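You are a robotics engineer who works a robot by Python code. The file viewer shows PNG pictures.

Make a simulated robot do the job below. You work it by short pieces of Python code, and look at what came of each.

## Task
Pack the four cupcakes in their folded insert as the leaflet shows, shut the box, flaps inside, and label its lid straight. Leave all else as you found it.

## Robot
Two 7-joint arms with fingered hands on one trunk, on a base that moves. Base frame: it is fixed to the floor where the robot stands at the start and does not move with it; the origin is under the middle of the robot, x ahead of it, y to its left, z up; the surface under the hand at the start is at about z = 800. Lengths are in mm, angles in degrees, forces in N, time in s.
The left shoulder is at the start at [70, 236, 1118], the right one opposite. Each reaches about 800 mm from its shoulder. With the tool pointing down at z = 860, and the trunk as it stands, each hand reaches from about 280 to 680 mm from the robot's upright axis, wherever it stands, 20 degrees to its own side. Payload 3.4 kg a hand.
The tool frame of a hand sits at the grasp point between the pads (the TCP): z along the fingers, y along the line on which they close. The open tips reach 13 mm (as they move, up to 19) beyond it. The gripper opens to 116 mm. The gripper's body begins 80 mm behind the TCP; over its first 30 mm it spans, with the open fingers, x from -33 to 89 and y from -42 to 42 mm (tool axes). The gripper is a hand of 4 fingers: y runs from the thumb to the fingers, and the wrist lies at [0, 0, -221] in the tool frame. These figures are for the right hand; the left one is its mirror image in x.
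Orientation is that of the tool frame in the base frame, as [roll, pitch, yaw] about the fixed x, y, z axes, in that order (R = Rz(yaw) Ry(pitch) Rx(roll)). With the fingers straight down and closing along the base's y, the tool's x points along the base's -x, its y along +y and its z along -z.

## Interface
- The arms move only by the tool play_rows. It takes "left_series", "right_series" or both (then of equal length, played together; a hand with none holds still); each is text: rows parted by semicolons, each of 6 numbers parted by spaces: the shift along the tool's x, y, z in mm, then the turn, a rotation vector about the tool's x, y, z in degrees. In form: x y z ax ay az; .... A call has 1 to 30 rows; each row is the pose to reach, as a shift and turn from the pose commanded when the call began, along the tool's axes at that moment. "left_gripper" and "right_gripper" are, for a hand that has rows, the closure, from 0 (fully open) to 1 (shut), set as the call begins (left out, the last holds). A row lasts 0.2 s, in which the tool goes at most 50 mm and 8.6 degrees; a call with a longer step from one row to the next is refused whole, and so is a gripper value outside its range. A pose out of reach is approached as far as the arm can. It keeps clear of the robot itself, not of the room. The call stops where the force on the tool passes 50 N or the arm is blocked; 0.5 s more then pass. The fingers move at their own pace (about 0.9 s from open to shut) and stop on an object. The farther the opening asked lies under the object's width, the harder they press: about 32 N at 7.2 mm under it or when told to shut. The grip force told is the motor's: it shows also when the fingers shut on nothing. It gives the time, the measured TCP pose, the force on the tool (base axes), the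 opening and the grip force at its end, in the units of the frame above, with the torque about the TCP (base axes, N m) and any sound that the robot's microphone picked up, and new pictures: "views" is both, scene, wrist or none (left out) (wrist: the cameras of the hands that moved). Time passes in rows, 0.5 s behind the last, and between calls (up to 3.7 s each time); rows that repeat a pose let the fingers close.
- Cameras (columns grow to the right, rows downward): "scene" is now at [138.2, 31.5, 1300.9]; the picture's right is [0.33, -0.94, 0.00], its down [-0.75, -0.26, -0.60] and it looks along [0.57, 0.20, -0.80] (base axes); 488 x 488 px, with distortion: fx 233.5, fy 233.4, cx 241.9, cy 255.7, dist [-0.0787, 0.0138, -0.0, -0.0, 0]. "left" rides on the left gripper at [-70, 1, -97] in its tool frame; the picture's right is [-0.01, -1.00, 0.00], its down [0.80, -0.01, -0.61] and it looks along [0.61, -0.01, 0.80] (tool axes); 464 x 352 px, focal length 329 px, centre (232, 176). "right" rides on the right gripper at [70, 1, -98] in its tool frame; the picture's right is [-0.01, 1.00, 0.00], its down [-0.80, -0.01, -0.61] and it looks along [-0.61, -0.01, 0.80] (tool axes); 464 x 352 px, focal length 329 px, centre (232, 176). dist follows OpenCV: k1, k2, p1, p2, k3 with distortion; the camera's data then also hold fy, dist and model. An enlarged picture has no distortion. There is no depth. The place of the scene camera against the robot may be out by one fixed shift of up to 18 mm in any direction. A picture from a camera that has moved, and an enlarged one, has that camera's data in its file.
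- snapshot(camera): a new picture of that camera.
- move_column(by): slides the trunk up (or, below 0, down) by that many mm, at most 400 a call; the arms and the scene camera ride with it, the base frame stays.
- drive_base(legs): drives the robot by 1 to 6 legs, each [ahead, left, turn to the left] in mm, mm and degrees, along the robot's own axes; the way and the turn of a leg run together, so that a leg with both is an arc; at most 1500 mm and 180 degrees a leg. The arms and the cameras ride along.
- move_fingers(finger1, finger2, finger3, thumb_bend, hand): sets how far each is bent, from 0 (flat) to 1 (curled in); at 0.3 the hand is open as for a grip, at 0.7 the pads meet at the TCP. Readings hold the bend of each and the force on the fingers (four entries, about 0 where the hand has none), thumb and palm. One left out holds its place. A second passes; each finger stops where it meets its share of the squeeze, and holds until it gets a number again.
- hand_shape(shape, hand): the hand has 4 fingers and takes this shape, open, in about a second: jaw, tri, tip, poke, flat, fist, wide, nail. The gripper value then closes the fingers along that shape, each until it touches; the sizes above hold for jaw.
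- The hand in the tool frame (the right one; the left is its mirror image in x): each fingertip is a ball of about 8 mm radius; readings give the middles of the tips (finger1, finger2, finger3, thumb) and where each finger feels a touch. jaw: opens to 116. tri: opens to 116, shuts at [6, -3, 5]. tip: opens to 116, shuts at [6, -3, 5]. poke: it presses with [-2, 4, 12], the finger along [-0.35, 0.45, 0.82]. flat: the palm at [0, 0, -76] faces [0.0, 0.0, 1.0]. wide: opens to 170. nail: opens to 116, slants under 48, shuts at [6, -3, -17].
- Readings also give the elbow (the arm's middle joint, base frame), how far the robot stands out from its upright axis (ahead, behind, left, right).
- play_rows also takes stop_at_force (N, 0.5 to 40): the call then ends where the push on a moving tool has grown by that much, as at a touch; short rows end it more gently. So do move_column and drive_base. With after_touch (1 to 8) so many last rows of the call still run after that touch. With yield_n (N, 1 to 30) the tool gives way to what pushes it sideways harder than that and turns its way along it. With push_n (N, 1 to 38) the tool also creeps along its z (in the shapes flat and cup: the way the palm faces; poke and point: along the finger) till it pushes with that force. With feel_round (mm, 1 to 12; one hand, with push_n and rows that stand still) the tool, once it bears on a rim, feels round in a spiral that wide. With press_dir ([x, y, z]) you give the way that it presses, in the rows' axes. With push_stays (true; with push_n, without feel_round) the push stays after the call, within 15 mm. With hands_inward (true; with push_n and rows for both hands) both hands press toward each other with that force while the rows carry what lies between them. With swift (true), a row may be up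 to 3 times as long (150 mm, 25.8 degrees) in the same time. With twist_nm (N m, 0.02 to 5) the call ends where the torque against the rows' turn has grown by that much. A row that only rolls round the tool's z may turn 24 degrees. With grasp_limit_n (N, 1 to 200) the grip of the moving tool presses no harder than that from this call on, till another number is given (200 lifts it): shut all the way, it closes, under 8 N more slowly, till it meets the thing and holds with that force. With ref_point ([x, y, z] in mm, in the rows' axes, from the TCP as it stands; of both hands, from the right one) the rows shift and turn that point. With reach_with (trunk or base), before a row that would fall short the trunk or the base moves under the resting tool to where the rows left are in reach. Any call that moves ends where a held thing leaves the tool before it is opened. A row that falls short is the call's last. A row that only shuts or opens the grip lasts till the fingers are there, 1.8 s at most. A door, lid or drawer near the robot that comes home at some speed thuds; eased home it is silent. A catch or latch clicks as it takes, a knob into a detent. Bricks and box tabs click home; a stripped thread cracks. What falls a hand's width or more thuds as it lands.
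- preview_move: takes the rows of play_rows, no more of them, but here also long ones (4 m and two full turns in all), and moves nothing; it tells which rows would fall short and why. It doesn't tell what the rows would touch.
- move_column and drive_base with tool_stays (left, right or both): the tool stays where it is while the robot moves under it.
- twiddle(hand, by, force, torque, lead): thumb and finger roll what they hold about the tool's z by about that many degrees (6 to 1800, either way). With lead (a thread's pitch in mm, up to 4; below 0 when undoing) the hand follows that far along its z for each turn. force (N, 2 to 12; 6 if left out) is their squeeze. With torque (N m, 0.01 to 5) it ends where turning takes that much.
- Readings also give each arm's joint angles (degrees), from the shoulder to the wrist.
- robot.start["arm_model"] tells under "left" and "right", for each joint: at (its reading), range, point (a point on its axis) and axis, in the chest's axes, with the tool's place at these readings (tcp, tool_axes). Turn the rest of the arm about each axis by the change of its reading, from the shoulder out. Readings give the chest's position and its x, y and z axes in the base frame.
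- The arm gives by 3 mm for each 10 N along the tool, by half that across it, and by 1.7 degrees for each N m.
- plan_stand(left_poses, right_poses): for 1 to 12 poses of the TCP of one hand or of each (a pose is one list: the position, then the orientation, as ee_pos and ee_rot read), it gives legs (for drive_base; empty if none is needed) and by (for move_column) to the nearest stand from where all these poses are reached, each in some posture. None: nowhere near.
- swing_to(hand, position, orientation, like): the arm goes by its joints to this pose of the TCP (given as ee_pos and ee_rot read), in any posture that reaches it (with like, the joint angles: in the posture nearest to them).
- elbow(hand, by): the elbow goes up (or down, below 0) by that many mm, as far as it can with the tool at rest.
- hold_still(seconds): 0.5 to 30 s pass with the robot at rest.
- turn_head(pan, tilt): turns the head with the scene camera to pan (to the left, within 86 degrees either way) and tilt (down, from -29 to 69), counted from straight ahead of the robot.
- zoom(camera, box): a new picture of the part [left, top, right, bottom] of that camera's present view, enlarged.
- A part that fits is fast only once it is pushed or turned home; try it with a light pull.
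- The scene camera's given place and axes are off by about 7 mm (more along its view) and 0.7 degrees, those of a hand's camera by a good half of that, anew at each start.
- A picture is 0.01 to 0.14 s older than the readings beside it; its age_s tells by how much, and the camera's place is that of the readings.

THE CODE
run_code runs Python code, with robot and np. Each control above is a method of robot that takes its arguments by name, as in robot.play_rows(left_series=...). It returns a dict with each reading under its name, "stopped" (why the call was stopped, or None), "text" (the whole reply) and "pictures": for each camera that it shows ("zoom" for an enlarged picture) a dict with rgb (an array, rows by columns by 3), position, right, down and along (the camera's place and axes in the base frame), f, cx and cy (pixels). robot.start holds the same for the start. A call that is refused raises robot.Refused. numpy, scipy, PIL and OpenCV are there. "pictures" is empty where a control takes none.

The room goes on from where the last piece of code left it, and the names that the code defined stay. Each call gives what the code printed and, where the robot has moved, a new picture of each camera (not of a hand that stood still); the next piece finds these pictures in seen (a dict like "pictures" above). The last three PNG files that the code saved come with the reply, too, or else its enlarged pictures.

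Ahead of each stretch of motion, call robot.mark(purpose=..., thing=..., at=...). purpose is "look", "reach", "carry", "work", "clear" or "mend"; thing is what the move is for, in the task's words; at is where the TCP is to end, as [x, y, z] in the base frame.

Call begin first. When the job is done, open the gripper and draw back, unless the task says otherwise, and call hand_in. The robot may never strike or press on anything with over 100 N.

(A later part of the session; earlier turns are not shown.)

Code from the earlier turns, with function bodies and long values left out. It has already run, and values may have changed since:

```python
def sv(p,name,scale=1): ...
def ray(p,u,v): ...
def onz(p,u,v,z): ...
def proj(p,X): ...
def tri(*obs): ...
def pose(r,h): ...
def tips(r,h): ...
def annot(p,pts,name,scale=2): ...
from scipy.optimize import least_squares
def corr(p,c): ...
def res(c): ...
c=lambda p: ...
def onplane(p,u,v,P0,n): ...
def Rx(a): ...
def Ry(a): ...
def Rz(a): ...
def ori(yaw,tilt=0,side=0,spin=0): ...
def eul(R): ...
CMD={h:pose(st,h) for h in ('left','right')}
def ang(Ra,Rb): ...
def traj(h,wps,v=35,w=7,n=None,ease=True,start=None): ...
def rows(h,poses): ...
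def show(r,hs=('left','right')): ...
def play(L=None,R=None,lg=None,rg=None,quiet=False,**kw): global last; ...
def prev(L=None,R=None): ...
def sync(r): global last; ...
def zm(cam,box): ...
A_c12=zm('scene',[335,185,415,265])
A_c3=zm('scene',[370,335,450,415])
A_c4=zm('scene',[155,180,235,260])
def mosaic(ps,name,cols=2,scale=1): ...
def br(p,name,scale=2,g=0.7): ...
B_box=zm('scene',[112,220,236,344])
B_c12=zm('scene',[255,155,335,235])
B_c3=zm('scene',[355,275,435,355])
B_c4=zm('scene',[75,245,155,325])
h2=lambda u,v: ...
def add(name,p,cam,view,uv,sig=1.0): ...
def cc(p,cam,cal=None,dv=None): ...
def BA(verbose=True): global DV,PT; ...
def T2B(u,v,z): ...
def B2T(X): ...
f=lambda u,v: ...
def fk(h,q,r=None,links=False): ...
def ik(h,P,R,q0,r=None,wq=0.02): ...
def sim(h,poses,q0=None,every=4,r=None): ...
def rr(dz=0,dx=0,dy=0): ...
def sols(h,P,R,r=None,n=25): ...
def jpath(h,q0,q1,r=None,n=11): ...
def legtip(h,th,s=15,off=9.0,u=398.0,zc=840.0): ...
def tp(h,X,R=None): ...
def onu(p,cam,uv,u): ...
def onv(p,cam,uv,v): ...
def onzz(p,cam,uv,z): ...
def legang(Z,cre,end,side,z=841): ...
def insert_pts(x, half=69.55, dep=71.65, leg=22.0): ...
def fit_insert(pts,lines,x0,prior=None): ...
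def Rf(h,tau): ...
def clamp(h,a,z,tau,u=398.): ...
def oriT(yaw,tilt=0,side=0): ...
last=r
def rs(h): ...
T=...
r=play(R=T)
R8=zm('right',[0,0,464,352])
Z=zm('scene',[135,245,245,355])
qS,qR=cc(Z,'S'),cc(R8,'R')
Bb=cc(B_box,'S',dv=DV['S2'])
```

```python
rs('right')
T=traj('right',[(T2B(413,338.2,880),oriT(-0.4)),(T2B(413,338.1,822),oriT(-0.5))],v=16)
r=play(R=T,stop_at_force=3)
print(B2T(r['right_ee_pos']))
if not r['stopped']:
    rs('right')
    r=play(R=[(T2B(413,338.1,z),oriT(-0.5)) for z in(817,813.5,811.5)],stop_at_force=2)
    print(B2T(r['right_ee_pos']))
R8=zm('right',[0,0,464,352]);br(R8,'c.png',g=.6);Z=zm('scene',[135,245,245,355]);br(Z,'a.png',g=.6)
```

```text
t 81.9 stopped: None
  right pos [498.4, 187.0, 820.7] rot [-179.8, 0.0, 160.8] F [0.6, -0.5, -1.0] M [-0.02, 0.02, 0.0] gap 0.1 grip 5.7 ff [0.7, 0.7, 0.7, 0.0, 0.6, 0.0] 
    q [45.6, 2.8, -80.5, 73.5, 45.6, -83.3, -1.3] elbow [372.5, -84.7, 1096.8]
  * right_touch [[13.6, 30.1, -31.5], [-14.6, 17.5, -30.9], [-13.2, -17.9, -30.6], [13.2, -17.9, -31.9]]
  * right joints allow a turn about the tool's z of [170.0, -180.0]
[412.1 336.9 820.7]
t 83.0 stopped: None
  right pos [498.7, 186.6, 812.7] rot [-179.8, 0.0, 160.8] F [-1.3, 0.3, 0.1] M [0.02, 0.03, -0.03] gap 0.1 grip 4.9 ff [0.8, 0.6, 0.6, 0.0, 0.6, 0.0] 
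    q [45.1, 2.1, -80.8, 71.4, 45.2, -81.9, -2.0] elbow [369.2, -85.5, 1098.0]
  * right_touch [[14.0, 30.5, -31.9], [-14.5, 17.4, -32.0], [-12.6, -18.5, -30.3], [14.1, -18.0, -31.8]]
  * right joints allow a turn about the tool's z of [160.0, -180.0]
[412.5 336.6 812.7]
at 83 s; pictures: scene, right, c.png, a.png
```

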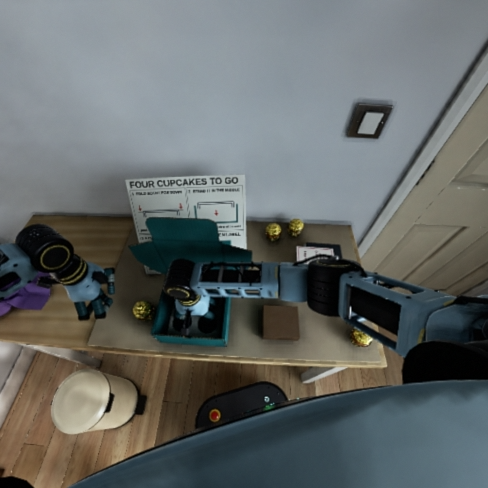

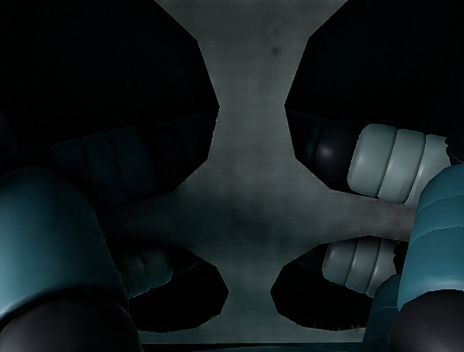

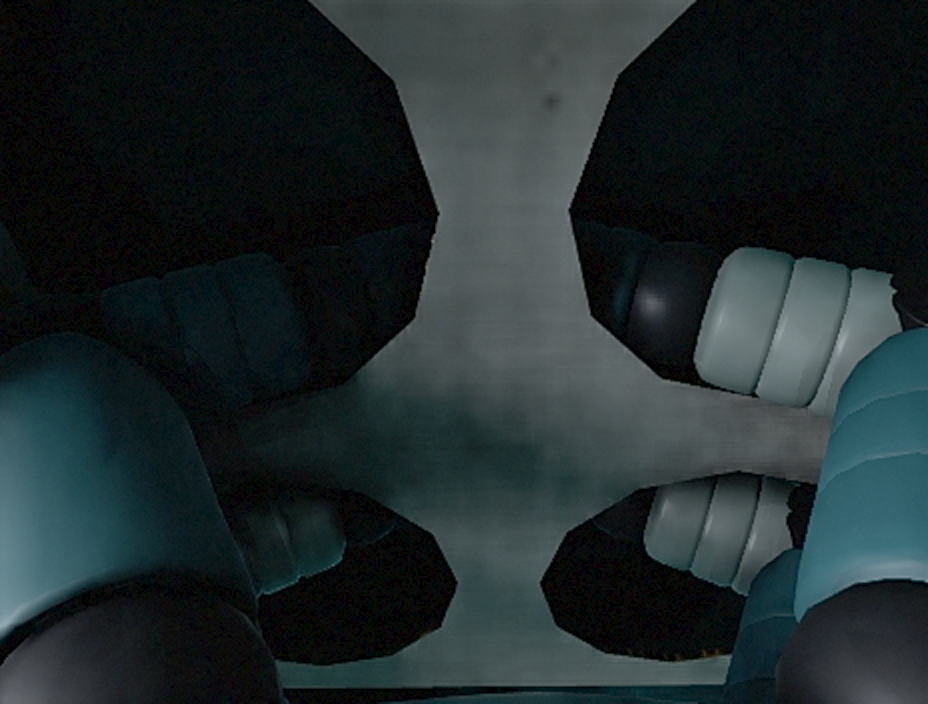

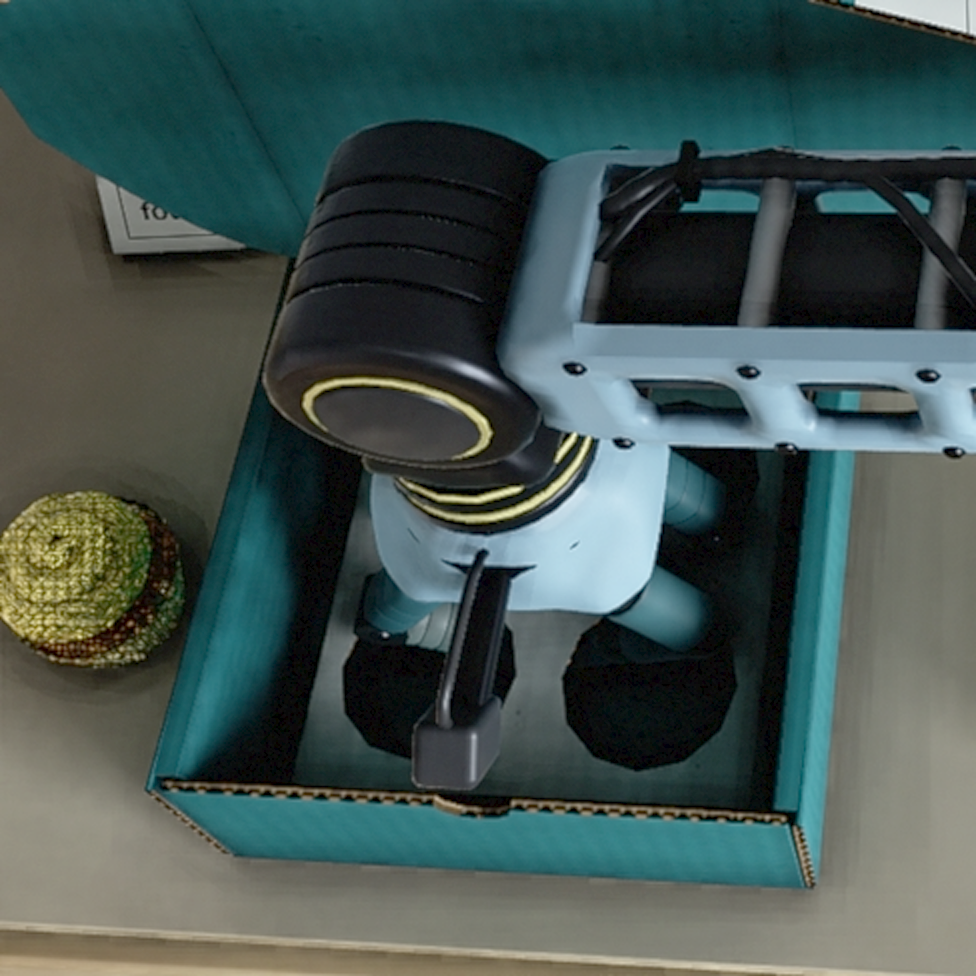

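```python
robot.mark(purpose='clear',thing='insert',at=list(np.round(T2B(413,338,880))))
rs('right')
r=play(R=[(T2B(413,338.1,z),oriT(-0.5)) for z in(812.5,812.5,812.5)],rg=0.76)
print(r['right_fingertips'],B2T(r['right_ee_pos']))
r=play(R=[(T2B(413,338.1,z),oriT(-0.5)) for z in(814,816,819,824,832,845,862,880)],rg=0.62)
print(r['right_fingertips'],B2T(r['right_ee_pos']))
R8=zm('right',[0,0,464,352]);br(R8,'c.png',g=.5);Z=zm('scene',[135,245,245,355]);br(Z,'a.png',g=.5)
```

```text
t 84.1 stopped: None
  right pos [499.7, 186.5, 811.8] rot [179.7, 0.0, 160.8] F [-0.1, -0.2, 0.1] M [-0.05, -0.02, 0.02] gap 27.6 grip 0.0 ff [0.0, 0.0, 0.0, 0.1, 0.0, 0.0] 
    q [45.1, 2.1, -80.7, 71.4, 45.2, -81.5, -2.2] elbow [369.2, -85.5, 1098.0]
  * left_mean force [-0.07, 0.22, 0.15]
  * right_mean force [0.06, 0.04, -0.39]
  * right joints allow a turn about the tool's z of [160.0, -180.0]
[[18.7, 21.9, -16.4], [-19.1, 21.9, -17.1], [-19.1, -21.0, -17.7], [18.8, -21.3, -18.4]] [413.5 336.9 811.8]
t 86.3 stopped: None
  right pos [498.4, 188.9, 879.8] rot [179.6, -0.1, 160.8] F [-0.5, -0.3, 0.4] M [0.02, 0.01, -0.02] gap 43.9 grip 0.2 ff [0.0, 0.0, 0.0, 0.1, 0.0, 0.0] 
    q [49.5, 4.8, -78.0, 82.7, 49.0, -90.7, 2.1] elbow [386.3, -99.2, 1113.7]
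  * right joints allow a turn about the tool's z of [170.0, -180.0]
[[18.8, 26.2, -14.8], [-18.6, 28.0, -14.9], [-19.2, -27.4, -15.1], [18.9, -26.5, -15.2]] [411.5 338.7 879.8]
at 86 s; pictures: scene, right, c.png, a.png
```

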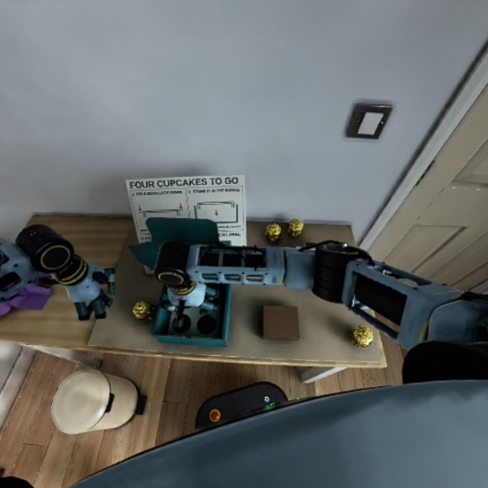

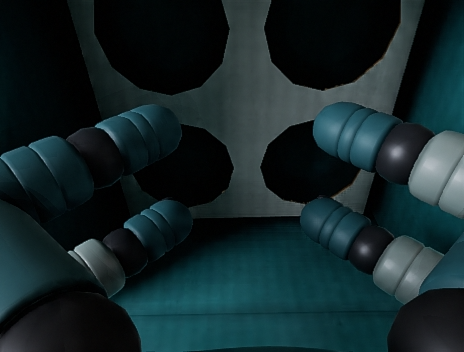

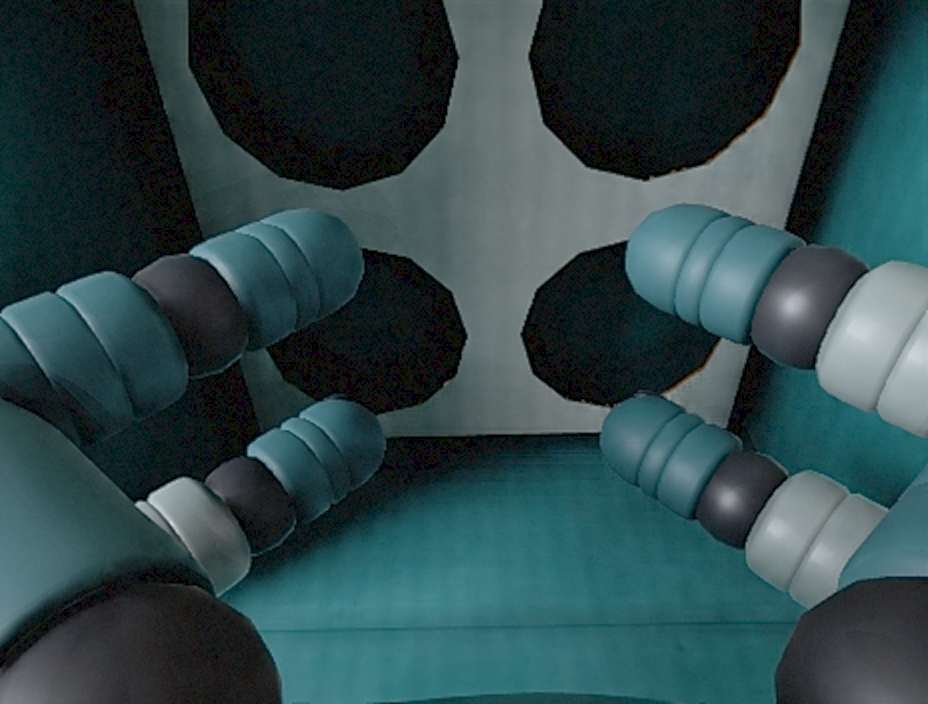

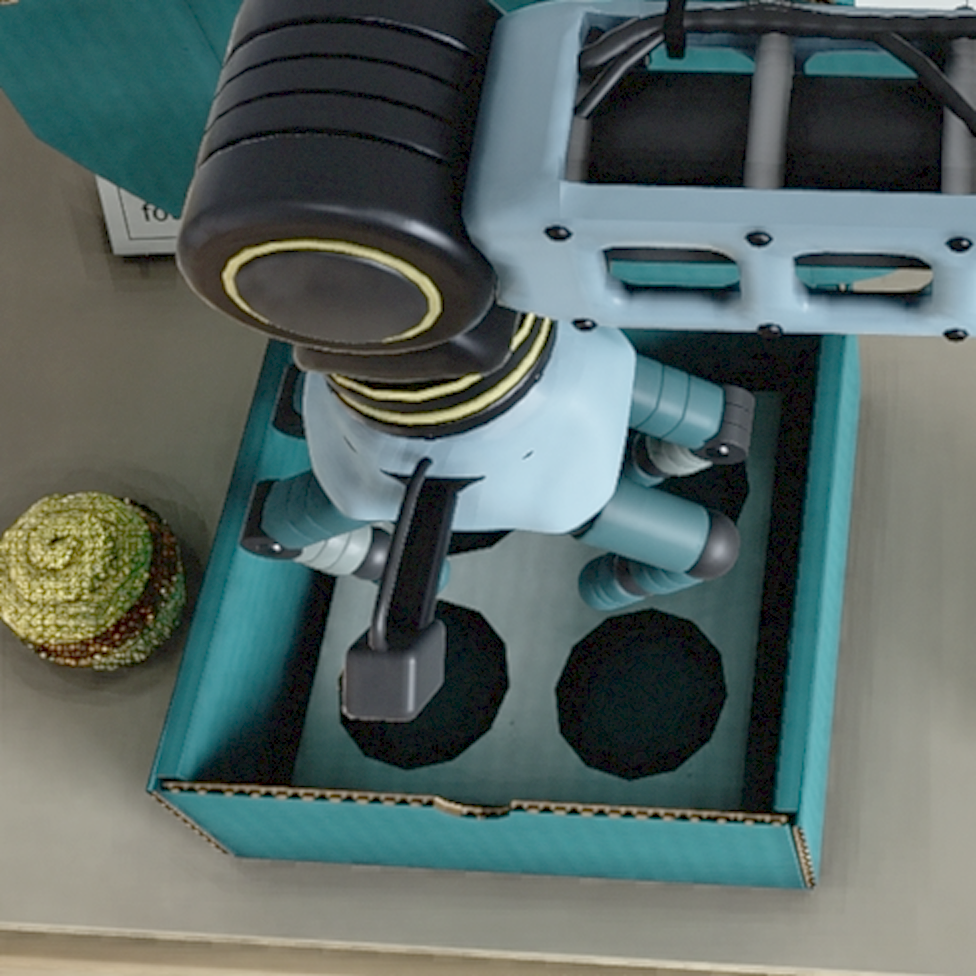

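```python
qS,qR=cc(Z,'S'),cc(R8,'R')
xI=fit_insert([(qS,'hNR180',(631,779)),(qS,'hNR0',(652,607)),(qS,'hNR90',(555,692)),(qS,'hNR270',(727,692)),(qS,'hNL180',(409,770)),(qS,'hNL270',(510,683)),(qS,'cFR',(781,392)),(qR,'hNR90',(460,61)),(qR,'hNR0',(345,190)),(qR,'hNR60',(447,122)),(qR,'hNL270',(527,58)),(qR,'hNL0',(646,181)),(qR,'hNL90',(801,43)),(qR,'hFR90',(468,337)),(qR,'hFL270',(520,335))],[(qR,('cFL','cFR'),(500,436)),(qR,('cNR','cFR'),(200,235)),(qR,('cNL','cFL'),(790,232))],np.array([413,339,836.4,0,0,0,80,80.]))
XI_BOX=xI.copy()
Zc=zm('scene',[258,210,312,250]);Zd=zm('scene',[342,315,384,357]);Ze=zm('scene',[122,290,164,332])
br(Zc,'a.png');mosaic([Zd,Ze],'b.png')
print(Zc['f'],Zd['f'])
```

```text
fit [413.7 341.9 834.    0.4  -1.    0.6  80.   80. ] res [-0.7  0.1 -0.2 -0.5 -0.1 -2.7  0.   1.2 -0.3 -0.6  0.4  0.8 -0.9 -1.1 -0.9 -1.8 -1.1  0.1 -1.7  2.1  0.3 -1.5  0.1 -0.1  0.3  1.2  0.1 -0.4  0.7
 -0.1  0.1  2.1 -2.2]
2081.5 2452.6
at 86 s; pictures: a.png, b.png
```

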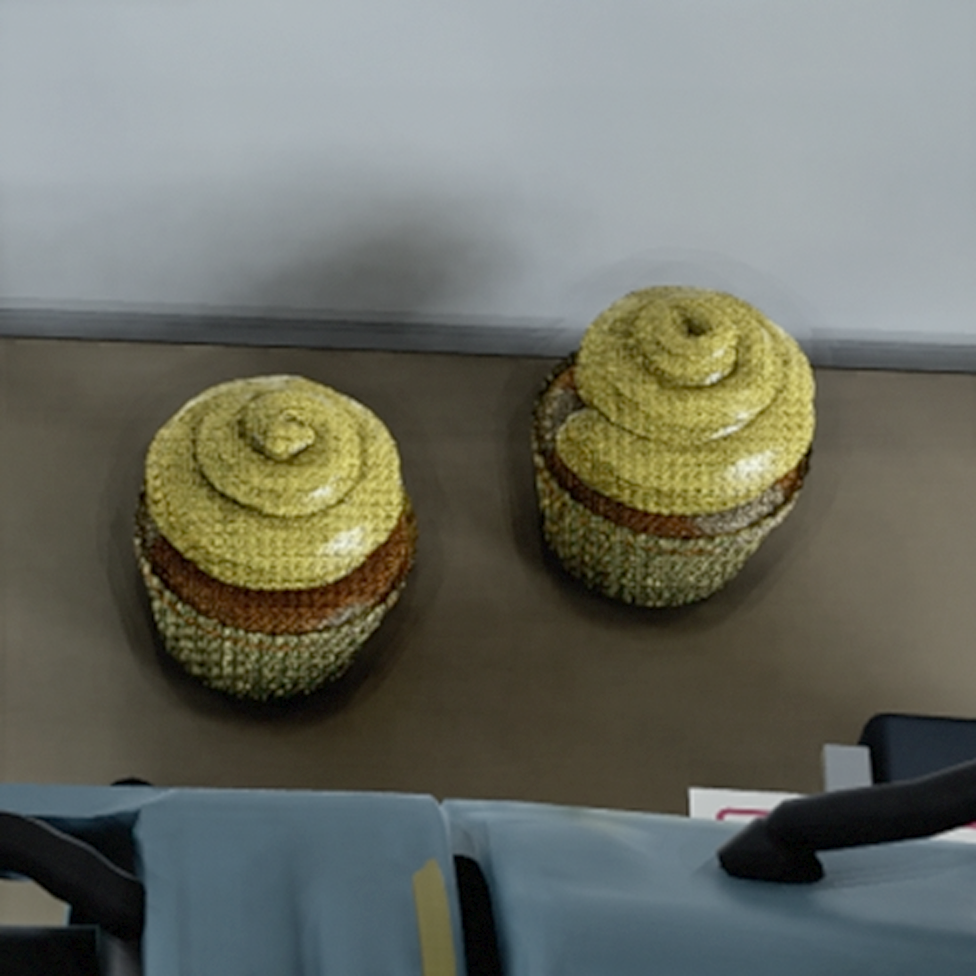

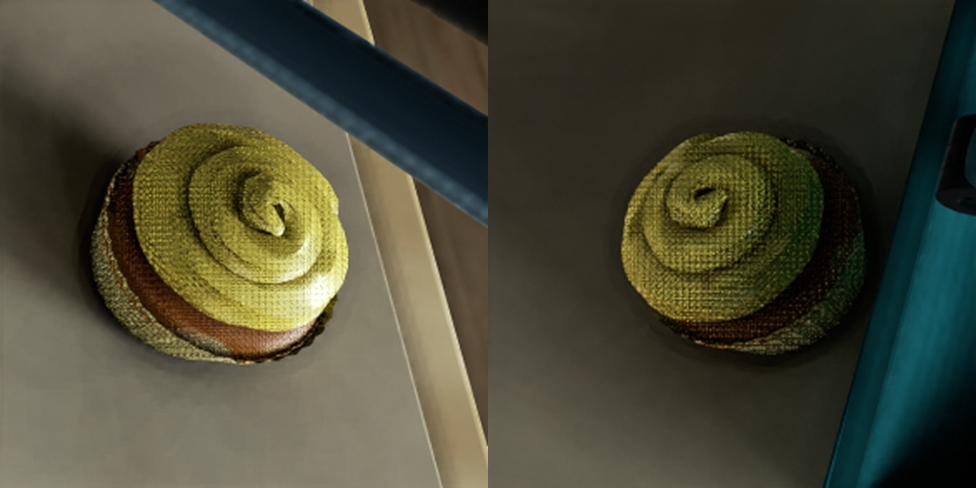

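```python
def rad(q,uv,z,c_):
    X=B2T(onz(q,*uv,z));return np.linalg.norm(X[:2]-c_)
qc,qd,qe=cc(Zc,'S'),cc(Zd,'S'),cc(Ze,'S')
qA12,qA3,qA4=[cc(p,'S',dv=DV['S1']) for p in(A_c12,A_c3,A_c4)];qB12,qB3,qB4=[cc(p,'S',dv=DV['S2']) for p in(B_c12,B_c3,B_c4)]
H=lambda L_:[h2(*p) for p in L_]
data=[(0,'rim',qc,H([(135,540),(145,575),(200,620),(275,637),(350,622),(400,585),(416,545)])),(0,'bot',qc,H([(175,662),(210,688),(270,700),(320,685)])),
(1,'rim',qc,H([(533,420),(545,470),(600,520),(680,540),(750,528),(800,490),(555,370)])),(1,'bot',qc,H([(565,572),(610,598),(660,607),(705,597)])),
(2,'rim',qd,[(103,215),(112,175),(145,146),(120,280),(170,335),(250,363),(300,350),(332,320)]),(2,'bot',qd,[(95,275),(112,315),(150,345)]),
(3,'rim',qe,[(820-488,155),(848-488,200),(840-488,270),(790-488,330),(730-488,351),(680-488,335)]),(3,'bot',qe,[(860-488,285),(830-488,330)]),
(2,'rim',qA3,[(625-488,190),(640-488,150),(650-488,255),(740-488,308),(790-488,295)]),(2,'bot',qA3,[(607-488,230),(630-488,268)]),
(0,'rim',qB12,[(88,245),(100,268),(145,282),(190,270),(201,245)]),(0,'bot',qB12,[(110,308),(140,317),(170,310)]),
(0,'rim',qA12,[(84,185),(95,212),(150,232),(192,222)]),(0,'bot',qA12,[(90,248),(125,263),(155,254)]),(1,'bot',qA12,[(255,277),(295,300),(330,295)])]
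def f(x):
    r=[]
    for i,k,q,pts in data:
        for uv in pts: r.append(rad(q,uv,811.4 if k=='bot' else x[10],x[2*i:2*i+2])-(x[8] if k=='bot' else x[9]))
    return r
s=least_squares(f,[715,118,740,40,366,-117,398,483,20,27,843],loss='soft_l1');print(s.x,np.round(s.fun,1))
CUP=s.x[:8].reshape(4,2)
for i,q,uv in((0,qc,h2(282,425)),(1,qc,h2(690,320)),(2,qd,(270,205)),(3,qe,(700-488,195))):
    o,d=ray(q,*uv);o=B2T(o);d=B2T(d);t=((CUP[i]-o[:2])@d[:2])/(d[:2]@d[:2]);print(i,o+t*d)
print('wall',onzz(Zc,'S',(400,348),811.4))
```

```text
[ 716.5  115.9  744.5   36.   363.4 -117.8  403.2  491.6   21.4   27.9  839.5] [ 0.   1.1  0.7 -0.1 -0.7 -0.3 -0.2  0.1  0.3  0.1 -0.7 -0.1  0.3  0.2 -0.5 -0.8 -0.5 -0.3  0.8  0.3  0.2 -0.2  0.8  0.7 -0.4  1.2  1.   0.3 -0.1
  0.4 -0.4  0.5 -0.1  0.2 -0.7 -0.3  0.8  0.6 -1.7  0.1 -0.4 -0.5 -1.1 -0.  -1.   0.4 -0.6 -0.6 -1.   0.1 -0.8  0.5  0.8 -0.6  0.3  1.7 -0.2  1.6
 -0.7  0.5 -0.5  0.2 -0.6 -1.1  0.6  1.5]
0 [716.7 117.8 869.2]
1 [745.2  38.7 871.9]
2 [ 364.9 -116.9  869.2]
3 [403.9 491.1 871.1]
wall [790.6  85.  811.4]
at 86 s; pictures: none, as the robot has not moved
```

```python
robot.mark(purpose='reach',thing='left cupcake',at=list(np.round(T2B(403,491.6,849))))
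r=robot.hand_shape(shape='jaw',hand='left');sync(r)
L8=zm('left',[120,40,380,240]);br(L8,'a.png',g=.7)
TR_=traj('right',[(T2B(410,320,925),oriT(8)),(T2B(420,170,945),oriT(45,3)),(T2B(520,95,945),oriT(72,7)),(T2B(700,112,925),oriT(90,9))],v=42)
TL_=traj('left',[(T2B(400,500,915),oriT(92,-4)),(T2B(401,491.6,895),oriT(90,-6))],n=len(TR_))
print(len(TR_));prev(L=TL_,R=TR_)
prev(R=TR_[1::2]+[(T2B(716.5,116,849),oriT(90,9)),(T2B(744.5,36,900),oriT(90,9)),(T2B(744.5,36,849),oriT(90,9))])
prev(L=TL_[1::2]+[(T2B(403,491.6,849),oriT(90,-6)),(T2B(403,491.6,940),oriT(90,-6)),(T2B(379,377,940),oriT(90,-6)),(T2B(379,377,852),oriT(90,-6))])
```

```text
18
every row is in reach
left fingertips at the last pose, as now bent (base frame): [[485.0, 374.0, 896.0], [473.0, 338.0, 896.0], [590.0, 299.0, 883.0], [603.0, 333.0, 883.0]]
right fingertips at the last pose, as now bent (base frame): [[667.0, -128.0, 936.0], [678.0, -92.0, 936.0], [729.0, -109.0, 944.0], [717.0, -145.0, 944.0]]
every row is in reach
right fingertips at the last pose, as now bent (base frame): [[685.0, -214.0, 860.0], [696.0, -178.0, 860.0], [748.0, -195.0, 869.0], [735.0, -231.0, 868.0]]
left hand would fall short: row 12, 13 (row 12: the arm would meet the other arm; short by 31.0 mm and 0.0 degrees; the last pose is in reach with the trunk moved by -300.0 mm; with reach_with the robot looks for a place from which the rows are in reach)
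left fingertips at the last pose, as now bent (base frame): [[427.0, 273.0, 853.0], [415.0, 237.0, 853.0], [532.0, 197.0, 840.0], [546.0, 232.0, 840.0]]
at 87 s; pictures: scene, left, a.png
```

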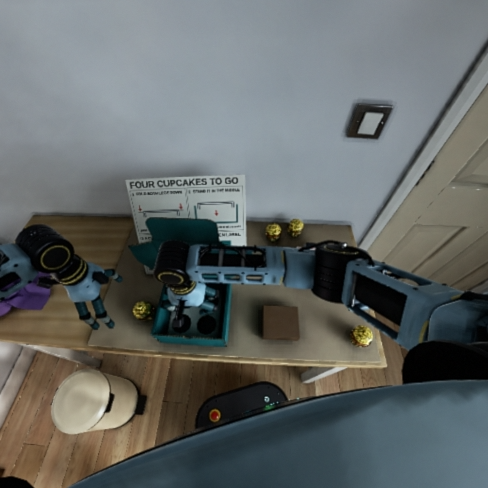

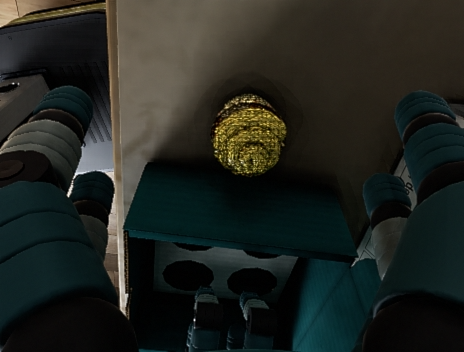

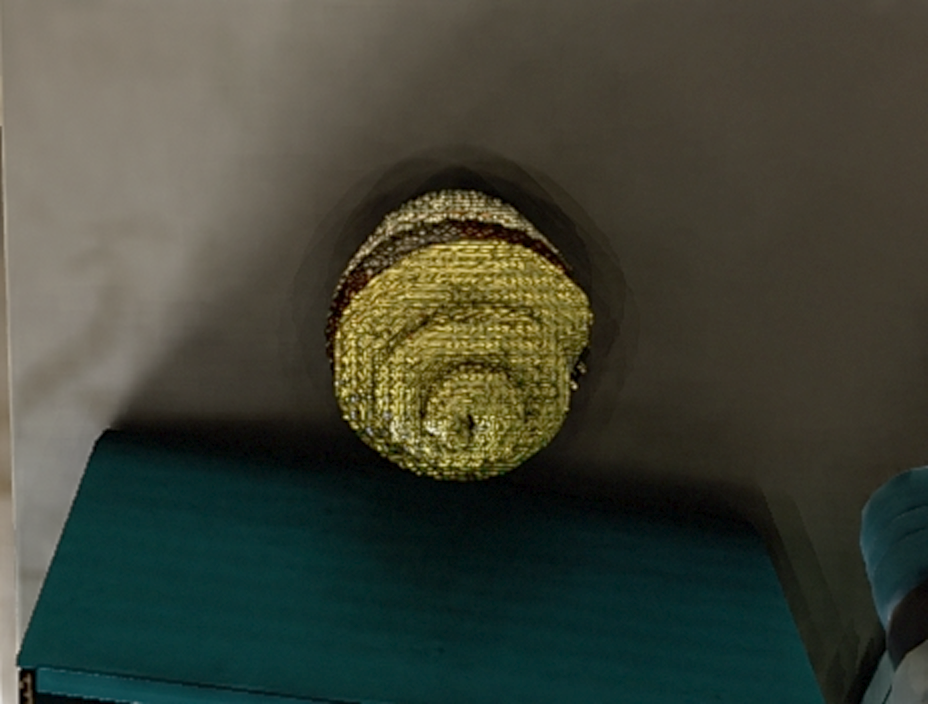

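```python
def fitcup(data,c0):
    def f(x):
        r=[]
        for k,q,pts in data:
            for uv in pts: r.append(rad(q,h2(*uv),811.4 if k=='bot' else 839.5,x)-(21.4 if k=='bot' else 27.9))
        return r
    s=least_squares(f,c0,loss='soft_l1');print('cup',s.x,np.round(s.fun,1));return s.x
q=cc(L8,'L')
c4=fitcup([('rim',q,[(328,335),(345,280),(400,232),(460,219),(520,232),(585,365)]),('bot',q,[(400,208),(455,189),(510,205)])],CUP[3])
print('box corner',onzz(L8,'L',(105,431),811.4),onzz(L8,'L',(16,667),889.8))
TL_=traj('left',[(T2B(400,500,920),oriT(92,-4)),(T2B(c4[0],c4[1],898),oriT(90,-6))],n=len(TR_))
robot.mark(purpose='reach',thing='left cupcake and far cupcake',at=list(np.round(TL_[-1][0])))
r=play(L=TL_,R=TR_,lg=0.45)
print(r['left_fingertips'],[B2T(t) for t in tips(r,'left')],B2T(r['left_ee_pos']))
r=robot.hand_shape(shape='jaw',hand='right');last=r
L9=zm('left',[0,0,464,352]);br(L9,'a.png');R9=zm('right',[0,0,464,352]);br(R9,'b.png');Z=zm('scene',[60,230,260,370]);br(Z,'c.png',g=.55)
```

```text
cup [406.7 489.7] [-0.6 -0.3  0.1 -0.1 -0.5 -0.7 -0.   0.4  0.1]
box corner [329.7 433.3 811.4] [328.1 431.5 889.8]
t 92.2 stopped: None
  left pos [543.7, 331.7, 900.2] rot [174.0, -0.1, -108.7] F [0.5, 0.4, 0.2] M [0.01, 0.0, 0.01] gap 63.2 grip 0.0 ff [0.0, 0.0, 0.0, 0.0, 0.1, 0.1] 
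    q [69.6, 45.5, -93.6, 97.0, 76.6, -78.8, -145.2] elbow [371.0, 543.5, 1212.2]
  right pos [699.7, -120.1, 927.3] rot [-170.8, 0.1, -108.6] F [0.1, 0.1, -0.5] M [-0.03, 0.02, -0.03] gap 43.9 grip 0.0 ff [0.0, 0.0, 0.0, 0.0, 0.0, 0.1] 
    q [67.0, 35.7, -77.8, 67.6, 66.2, -75.5, -128.9] elbow [394.5, -242.1, 1199.5]
  * left joints allow a turn about the tool's z of [20.0, -320.0]
  * right joints allow a turn about the tool's z of [350.0, -40.0]
[[-19.1, 38.7, 4.3], [19.4, 40.2, 5.0], [19.0, -40.1, 5.0], [-18.1, -40.2, 3.9]] [array([369.7, 507.6, 899.9]), array([368.1, 469.1, 899.5]), array([448. , 469.5, 891.1]), array([448.2, 506.6, 892.1])] [408.7 488.5 900.2]
at 93 s; pictures: scene, right, left, a.png, b.png, c.png
```

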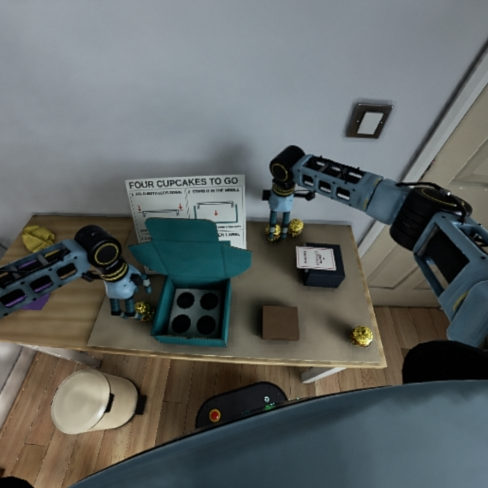

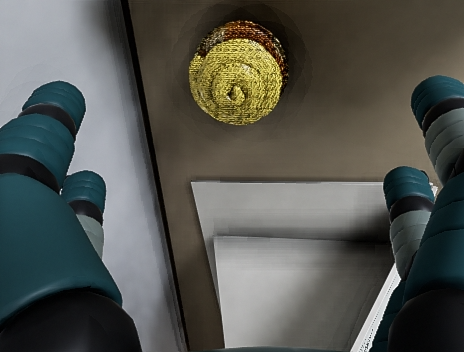

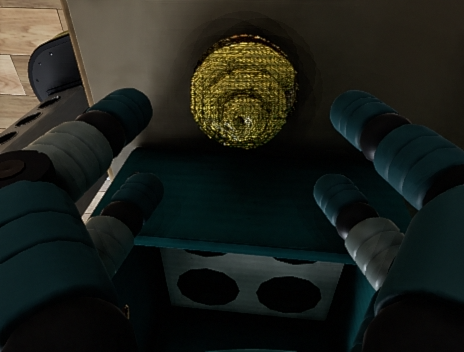

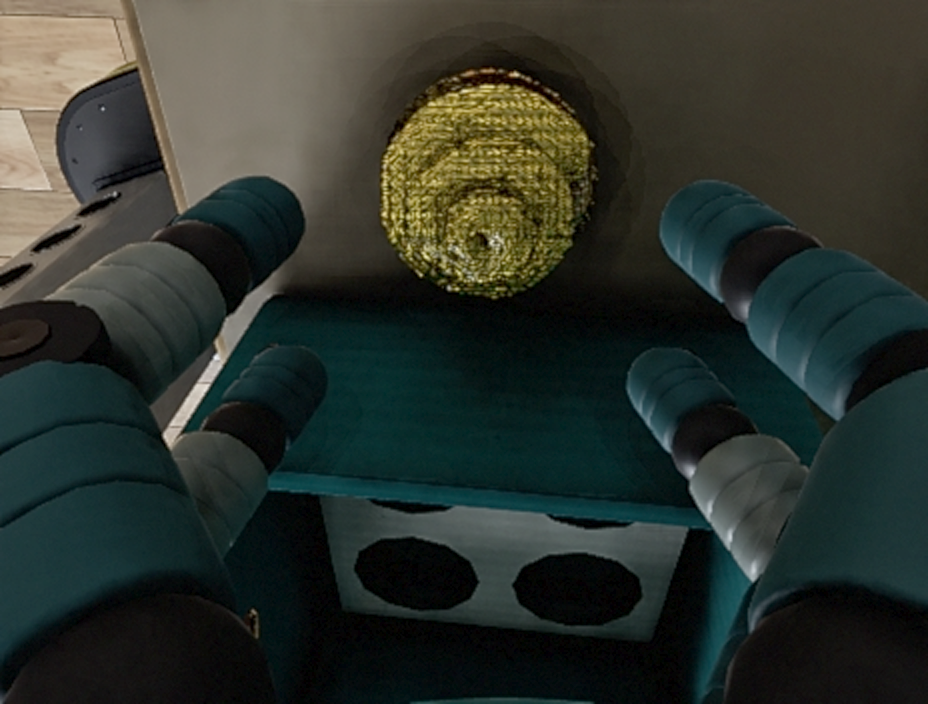

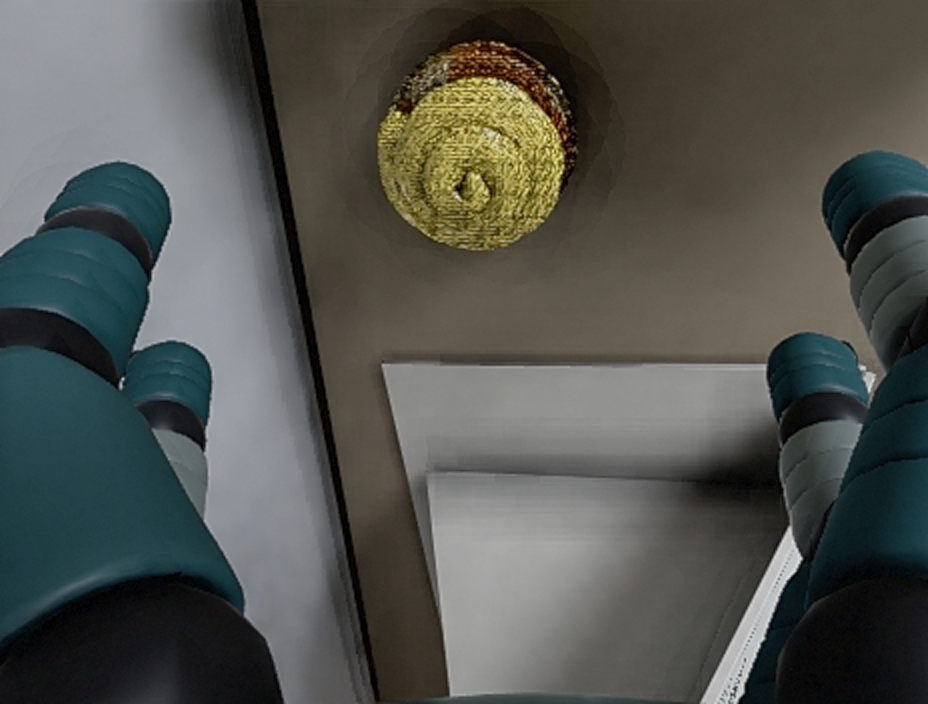

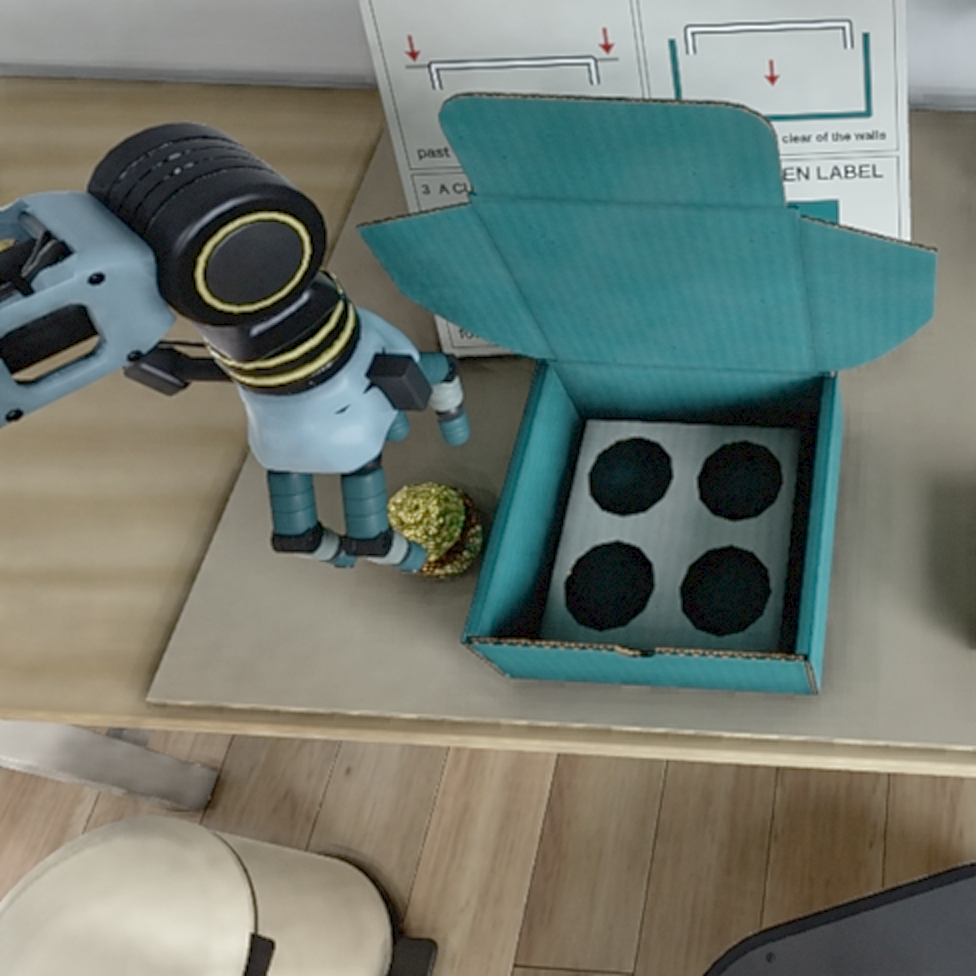

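```python
q=cc(L9,'L');pL,RL=pose(last,'left')
print([proj(q,t)*2+.5 for t in tips(last,'left')])
c4=fitcup([('rim',q,[(395,130),(430,85),(485,68),(540,82),(585,125),(597,175)])],c4)
print('knuckle',RL.T@(onplane(q,*h2(25,335),pL+RL@[-29,0,0],RL[:,0])-pL),'mid joint',RL.T@(onplane(q,*h2(205,262),pL+RL@[-19,0,0],RL[:,0])-pL))
qS=cc(Z,'S')
print('knuckle scene',[RL.T@(onplane(qS,*h2(*uv),pL+RL@[x,0,0],RL[:,0])-pL) for uv,x in(((297,543),-19),((366,545),19))])
print('holes L',[onzz(L9,'L',uv,835) for uv in[(355,572),(479,577),(512,584),(642,594),(342,608),(653,641)]])
print('holes S',[onzz(Z,'S',uv,835) for uv in[(610,585),(725,590),(631,476),(740,480),(586,419),(799,428)]])
q=cc(R9,'R');print([proj(q,t)*2+.5 for t in tips(last,'right')])
c1=fitcup([('rim',q,[(393,105),(425,60),(480,40),(535,58),(570,105),(577,155)])],CUP[0])
print('table edge',[onzz(R9,'R',uv,811.4) for uv in[(256,2),(318,350),(379,700),(242,2),(309,350)]],'foot',onzz(R9,'R',(382,363),812))
```

```text
[array([252.2, 212.8]), array([279.8, 380.7]), array([661.6, 381.9]), array([704.4, 223.1])]
cup [407.1 489.7] [-0.8  0.2  0.3 -0.  -0.1 -0.4]
knuckle [-29.   47.7 -45.8] mid joint [-19.   41.6 -12.7]
knuckle scene [array([-19. ,  56. , -38.9]), array([ 19. ,  57.2, -43.5])]
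holes L [array([353.7, 304.4, 835. ]), array([408.5, 309.7, 835. ]), array([422.9, 306.9, 835. ]), array([477.8, 308.8, 835. ]), array([344.7, 274.4, 835. ]), array([488.8, 273.2, 835. ])]
holes S [array([377.5, 375.8, 835. ]), array([378.2, 306.5, 835. ]), array([447.3, 376.6, 835. ]), array([448.3, 306.9, 835. ]), array([485.3, 413.8, 835. ]), array([486.3, 273.3, 835. ])]
[array([874.2, 190.3]), array([806.7, 370.4]), array([158.5, 381.1]), array([101.8, 198.4])]
cup [714.6 114.3] [-0.6 -0.3  0.4  0.3 -0.5 -0.4]
table edge [array([788.4,  83. , 811.4]), array([788.6, 216.9, 811.4]), array([790.1, 534.5, 811.4]), array([792.9,  83.1, 811.4]), array([792.7, 217.4, 811.4])] foot [760.3 220.3 812. ]
at 93 s; pictures: none, as the robot has not moved
```

```python
bend=lambda y:0.3+(66-abs(y))*0.4/58
def fing(h,yp,ym):
    global last
    r=robot.move_fingers(hand=h,finger1=bend(yp),finger2=bend(yp),finger3=bend(ym),thumb_bend=bend(ym));last=r
    print(' tips',r[h+'_fingertips'],'ff',r[h+'_finger forces'],'F',r[h+'_contact_force'],r.get(h+'_touch'),r['stopped']);return r
def gp(G,R,g): return (T2B(*G)-R@np.array(g,float),R)
RL4=oriT(90,-8.5);gL=[0,9.5,4.5]
robot.mark(purpose='reach',thing='left cupcake',at=list(np.round(gp((c4[0],c4[1],840),RL4,gL)[0])))
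fing('left',47,28);rs('left')
T=traj('left',[gp((c4[0],c4[1],880),RL4,gL),gp((c4[0],c4[1],840),RL4,gL)],v=12)
r=play(L=T,grasp_limit_n=4,stop_at_force=3)
print(r['left_fingertips'],[B2T(t) for t in tips(r,'left')])
L9=zm('left',[0,0,464,352]);br(L9,'a.png')
```

```text
tips [[-19.3, 47.5, 5.5], [19.5, 47.2, 5.1], [19.1, -29.3, 4.7], [-17.7, -29.0, 4.6]] ff [0.0, 0.0, 0.0, 0.1, 0.0, 0.0] F [0.0, 0.6, 0.1] None None
t 97.0 stopped: None
  left pos [553.1, 332.7, 840.8] rot [171.4, 0.2, -108.7] F [-0.1, -0.7, 1.0] M [-0.03, 0.04, 0.03] gap 60.9 grip 0.2 ff [0.0, 0.0, 0.0, 0.0, 0.1, 0.0] 
    q [64.5, 38.3, -94.9, 83.6, 75.6, -75.0, -150.1] elbow [379.5, 517.7, 1186.5]
  * left joints allow a turn about the tool's z of [20.0, -330.0]
[[-19.3, 47.5, 5.5], [19.5, 47.2, 5.1], [19.1, -29.3, 4.7], [-17.7, -29.0, 4.6]] [array([369.4, 511.8, 842.5]), array([369.8, 473. , 842.7]), array([445.5, 473.4, 831.7]), array([445.2, 510.2, 832. ])]
at 97 s; pictures: scene, left, a.png
```

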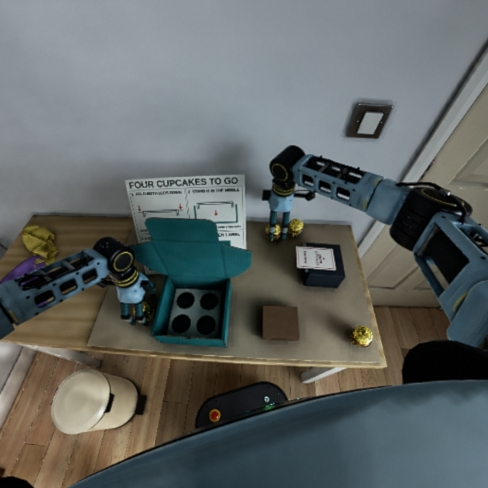

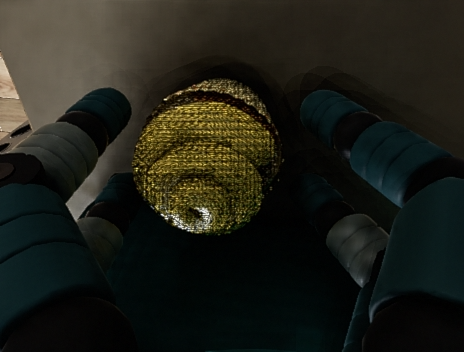

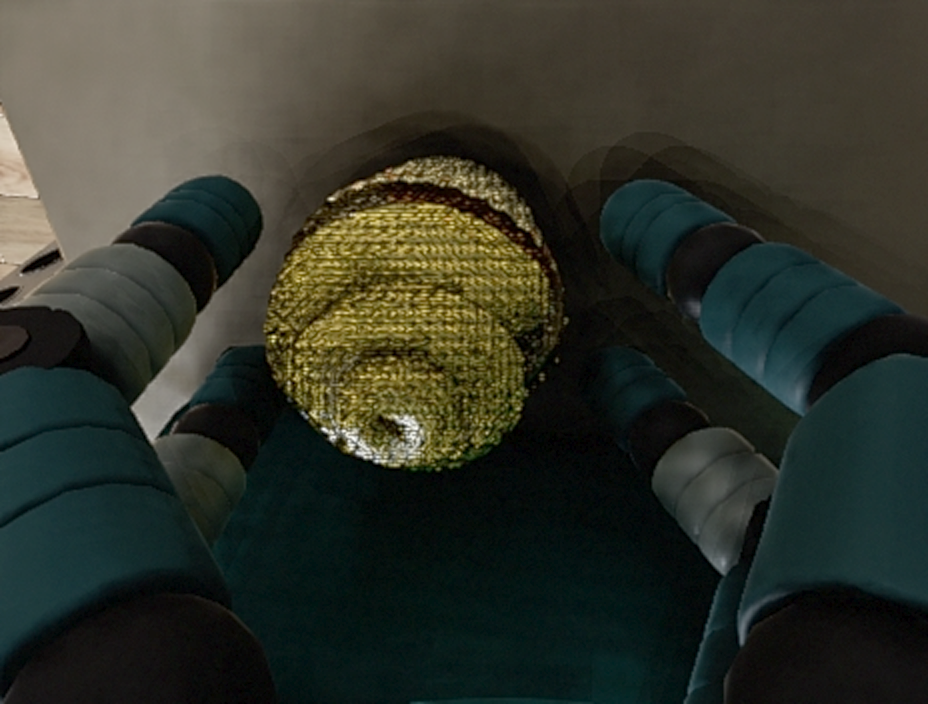

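```python
rs('left')
q=cc(L9,'L');c4b=fitcup([('rim',q,[(295,240),(335,195),(400,178),(470,190),(530,232),(562,290)]),('bot',q,[(400,165),(445,154),(490,170)])],c4)
r=play(L=[gp((c4b[0],c4b[1],839.5),RL4,gL)]*1)
print([B2T(t) for t in tips(r,'left')])
r=fing('left',39.5,8);print([B2T(t) for t in tips(r,'left')],r['left_grasp_force'])
L9=zm('left',[0,0,464,352]);br(L9,'a.png')
```

```text
cup [405.7 488.9] [-0.6  0.1  0.1  0.2 -0.1 -0.5 -0.2  0.4 -0.2]
t 97.7 stopped: None
  left pos [548.8, 329.2, 843.3] rot [171.5, 0.2, -108.7] F [0.1, -0.5, 0.5] M [-0.01, 0.02, -0.01] gap 60.9 grip 0.1 ff [0.0, 0.1, 0.0, 0.1, 0.0, 0.1] 
    q [64.6, 38.5, -94.9, 84.8, 75.4, -75.3, -149.2] elbow [379.7, 517.3, 1187.7]
  * left joints allow a turn about the tool's z of [20.0, -330.0]
[array([366.5, 507.1, 844.9]), array([366.8, 468.3, 845.2]), array([442.6, 468.7, 834.3]), array([442.3, 505.5, 834.5])]
 tips [[-18.6, 40.2, 5.6], [18.9, 40.7, 4.5], [18.4, -25.2, 7.1], [-18.4, -19.9, 5.1]] ff [0.0, 0.1, 0.1, 0.0, 0.2, 0.1] F [0.3, 0.7, 0.4] None None
[array([373.8, 506.3, 843.8]), array([373.5, 468.8, 844.9]), array([438.3, 469.3, 832.4]), array([433.3, 506.1, 835.3])] 0.2
at 99 s; pictures: scene, left, a.png
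```

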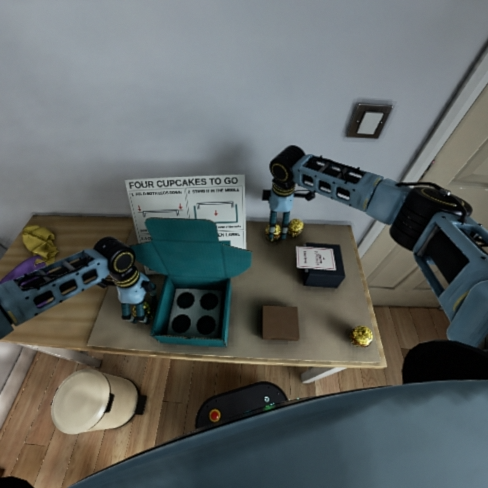

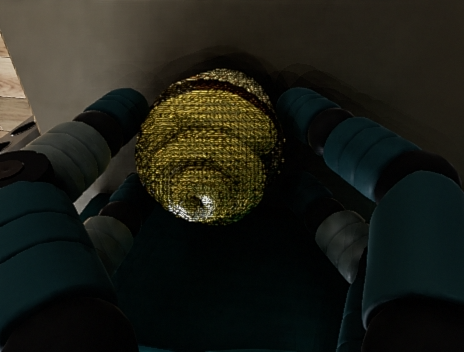

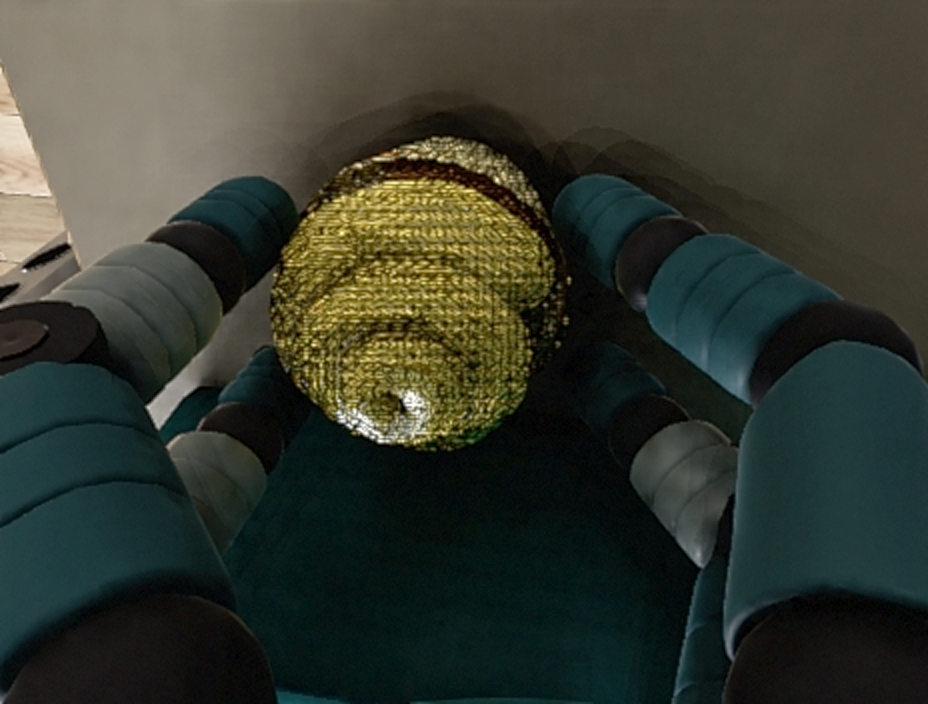

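```python
r=robot.snapshot(camera='left');print(r['text'])
```

```text
taken
at 99 s; pictures: none, as the robot has not moved
```

```python
r=robot.hold_still(seconds=0.5);last=r
print(r['left_fingertips'],r['left_finger forces'],r['left_grasp_force'],r.get('left_touch'),r['left_bend'],r['time_s'])
```

```text
[[-19.3, 40.7, 4.6], [18.9, 40.7, 4.5], [19.4, -21.9, 7.3], [-18.0, -14.7, 5.8]] [0.9, 0.2, 0.0, 0.1, 1.3, 0.0] 1.5 [[-14.7, 34.9, 6.7], None, None, [-15.3, -10.5, 8.1]] [0.47, 0.48, 0.6, 0.67] 99.6
at 100 s; pictures: scene, left
```

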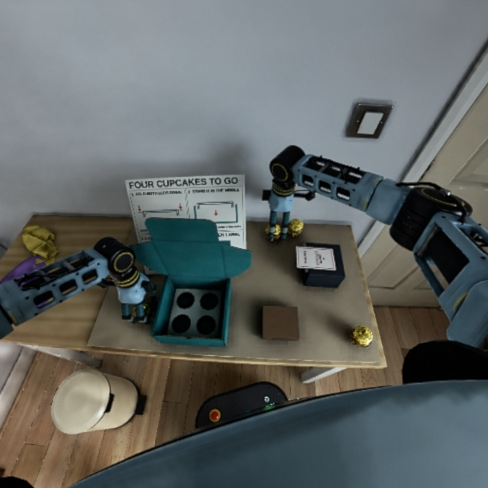

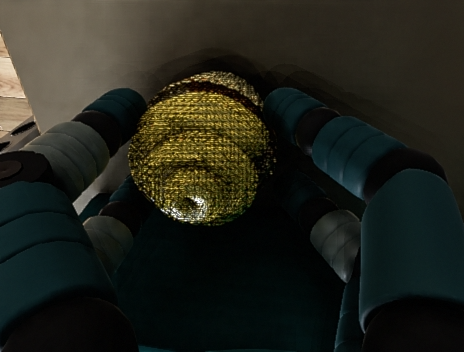

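```python
r=robot.hold_still(seconds=1.0);last=r
print(r['left_fingertips'],r['left_finger forces'],r['left_grasp_force'],r.get('left_touch'),r['left_bend'],r['time_s'])
```

```text
[[-19.3, 40.7, 4.6], [18.9, 40.7, 4.5], [19.3, -19.0, 5.8], [-19.3, -12.0, 4.7]] [1.3, 0.5, 0.0, 0.0, 2.0, 0.1] 1.0 [[-15.3, 35.3, 5.6], [15.4, 33.8, 6.5], None, [-15.1, -7.1, 6.6]] [0.47, 0.48, 0.62, 0.68] 100.6
at 101 s; pictures: scene
```

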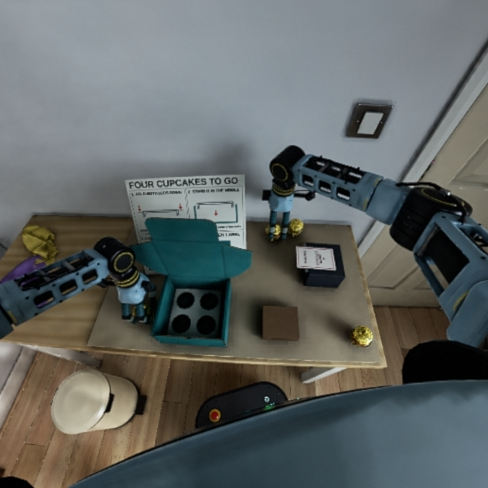

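```python
L9=zm('left',[0,0,464,352]);br(L9,'a.png',g=.5);Z=zm('scene',[110,275,170,335]);br(Z,'b.png',g=.55)
print([B2T(t) for t in tips(last,'left')])
```

```text
[array([373.4, 507. , 844.9]), array([373.4, 468.8, 844.9]), array([432.2, 468.4, 834.7]), array([425.5, 507. , 836.9])]
at 101 s; pictures: a.png, b.png
```

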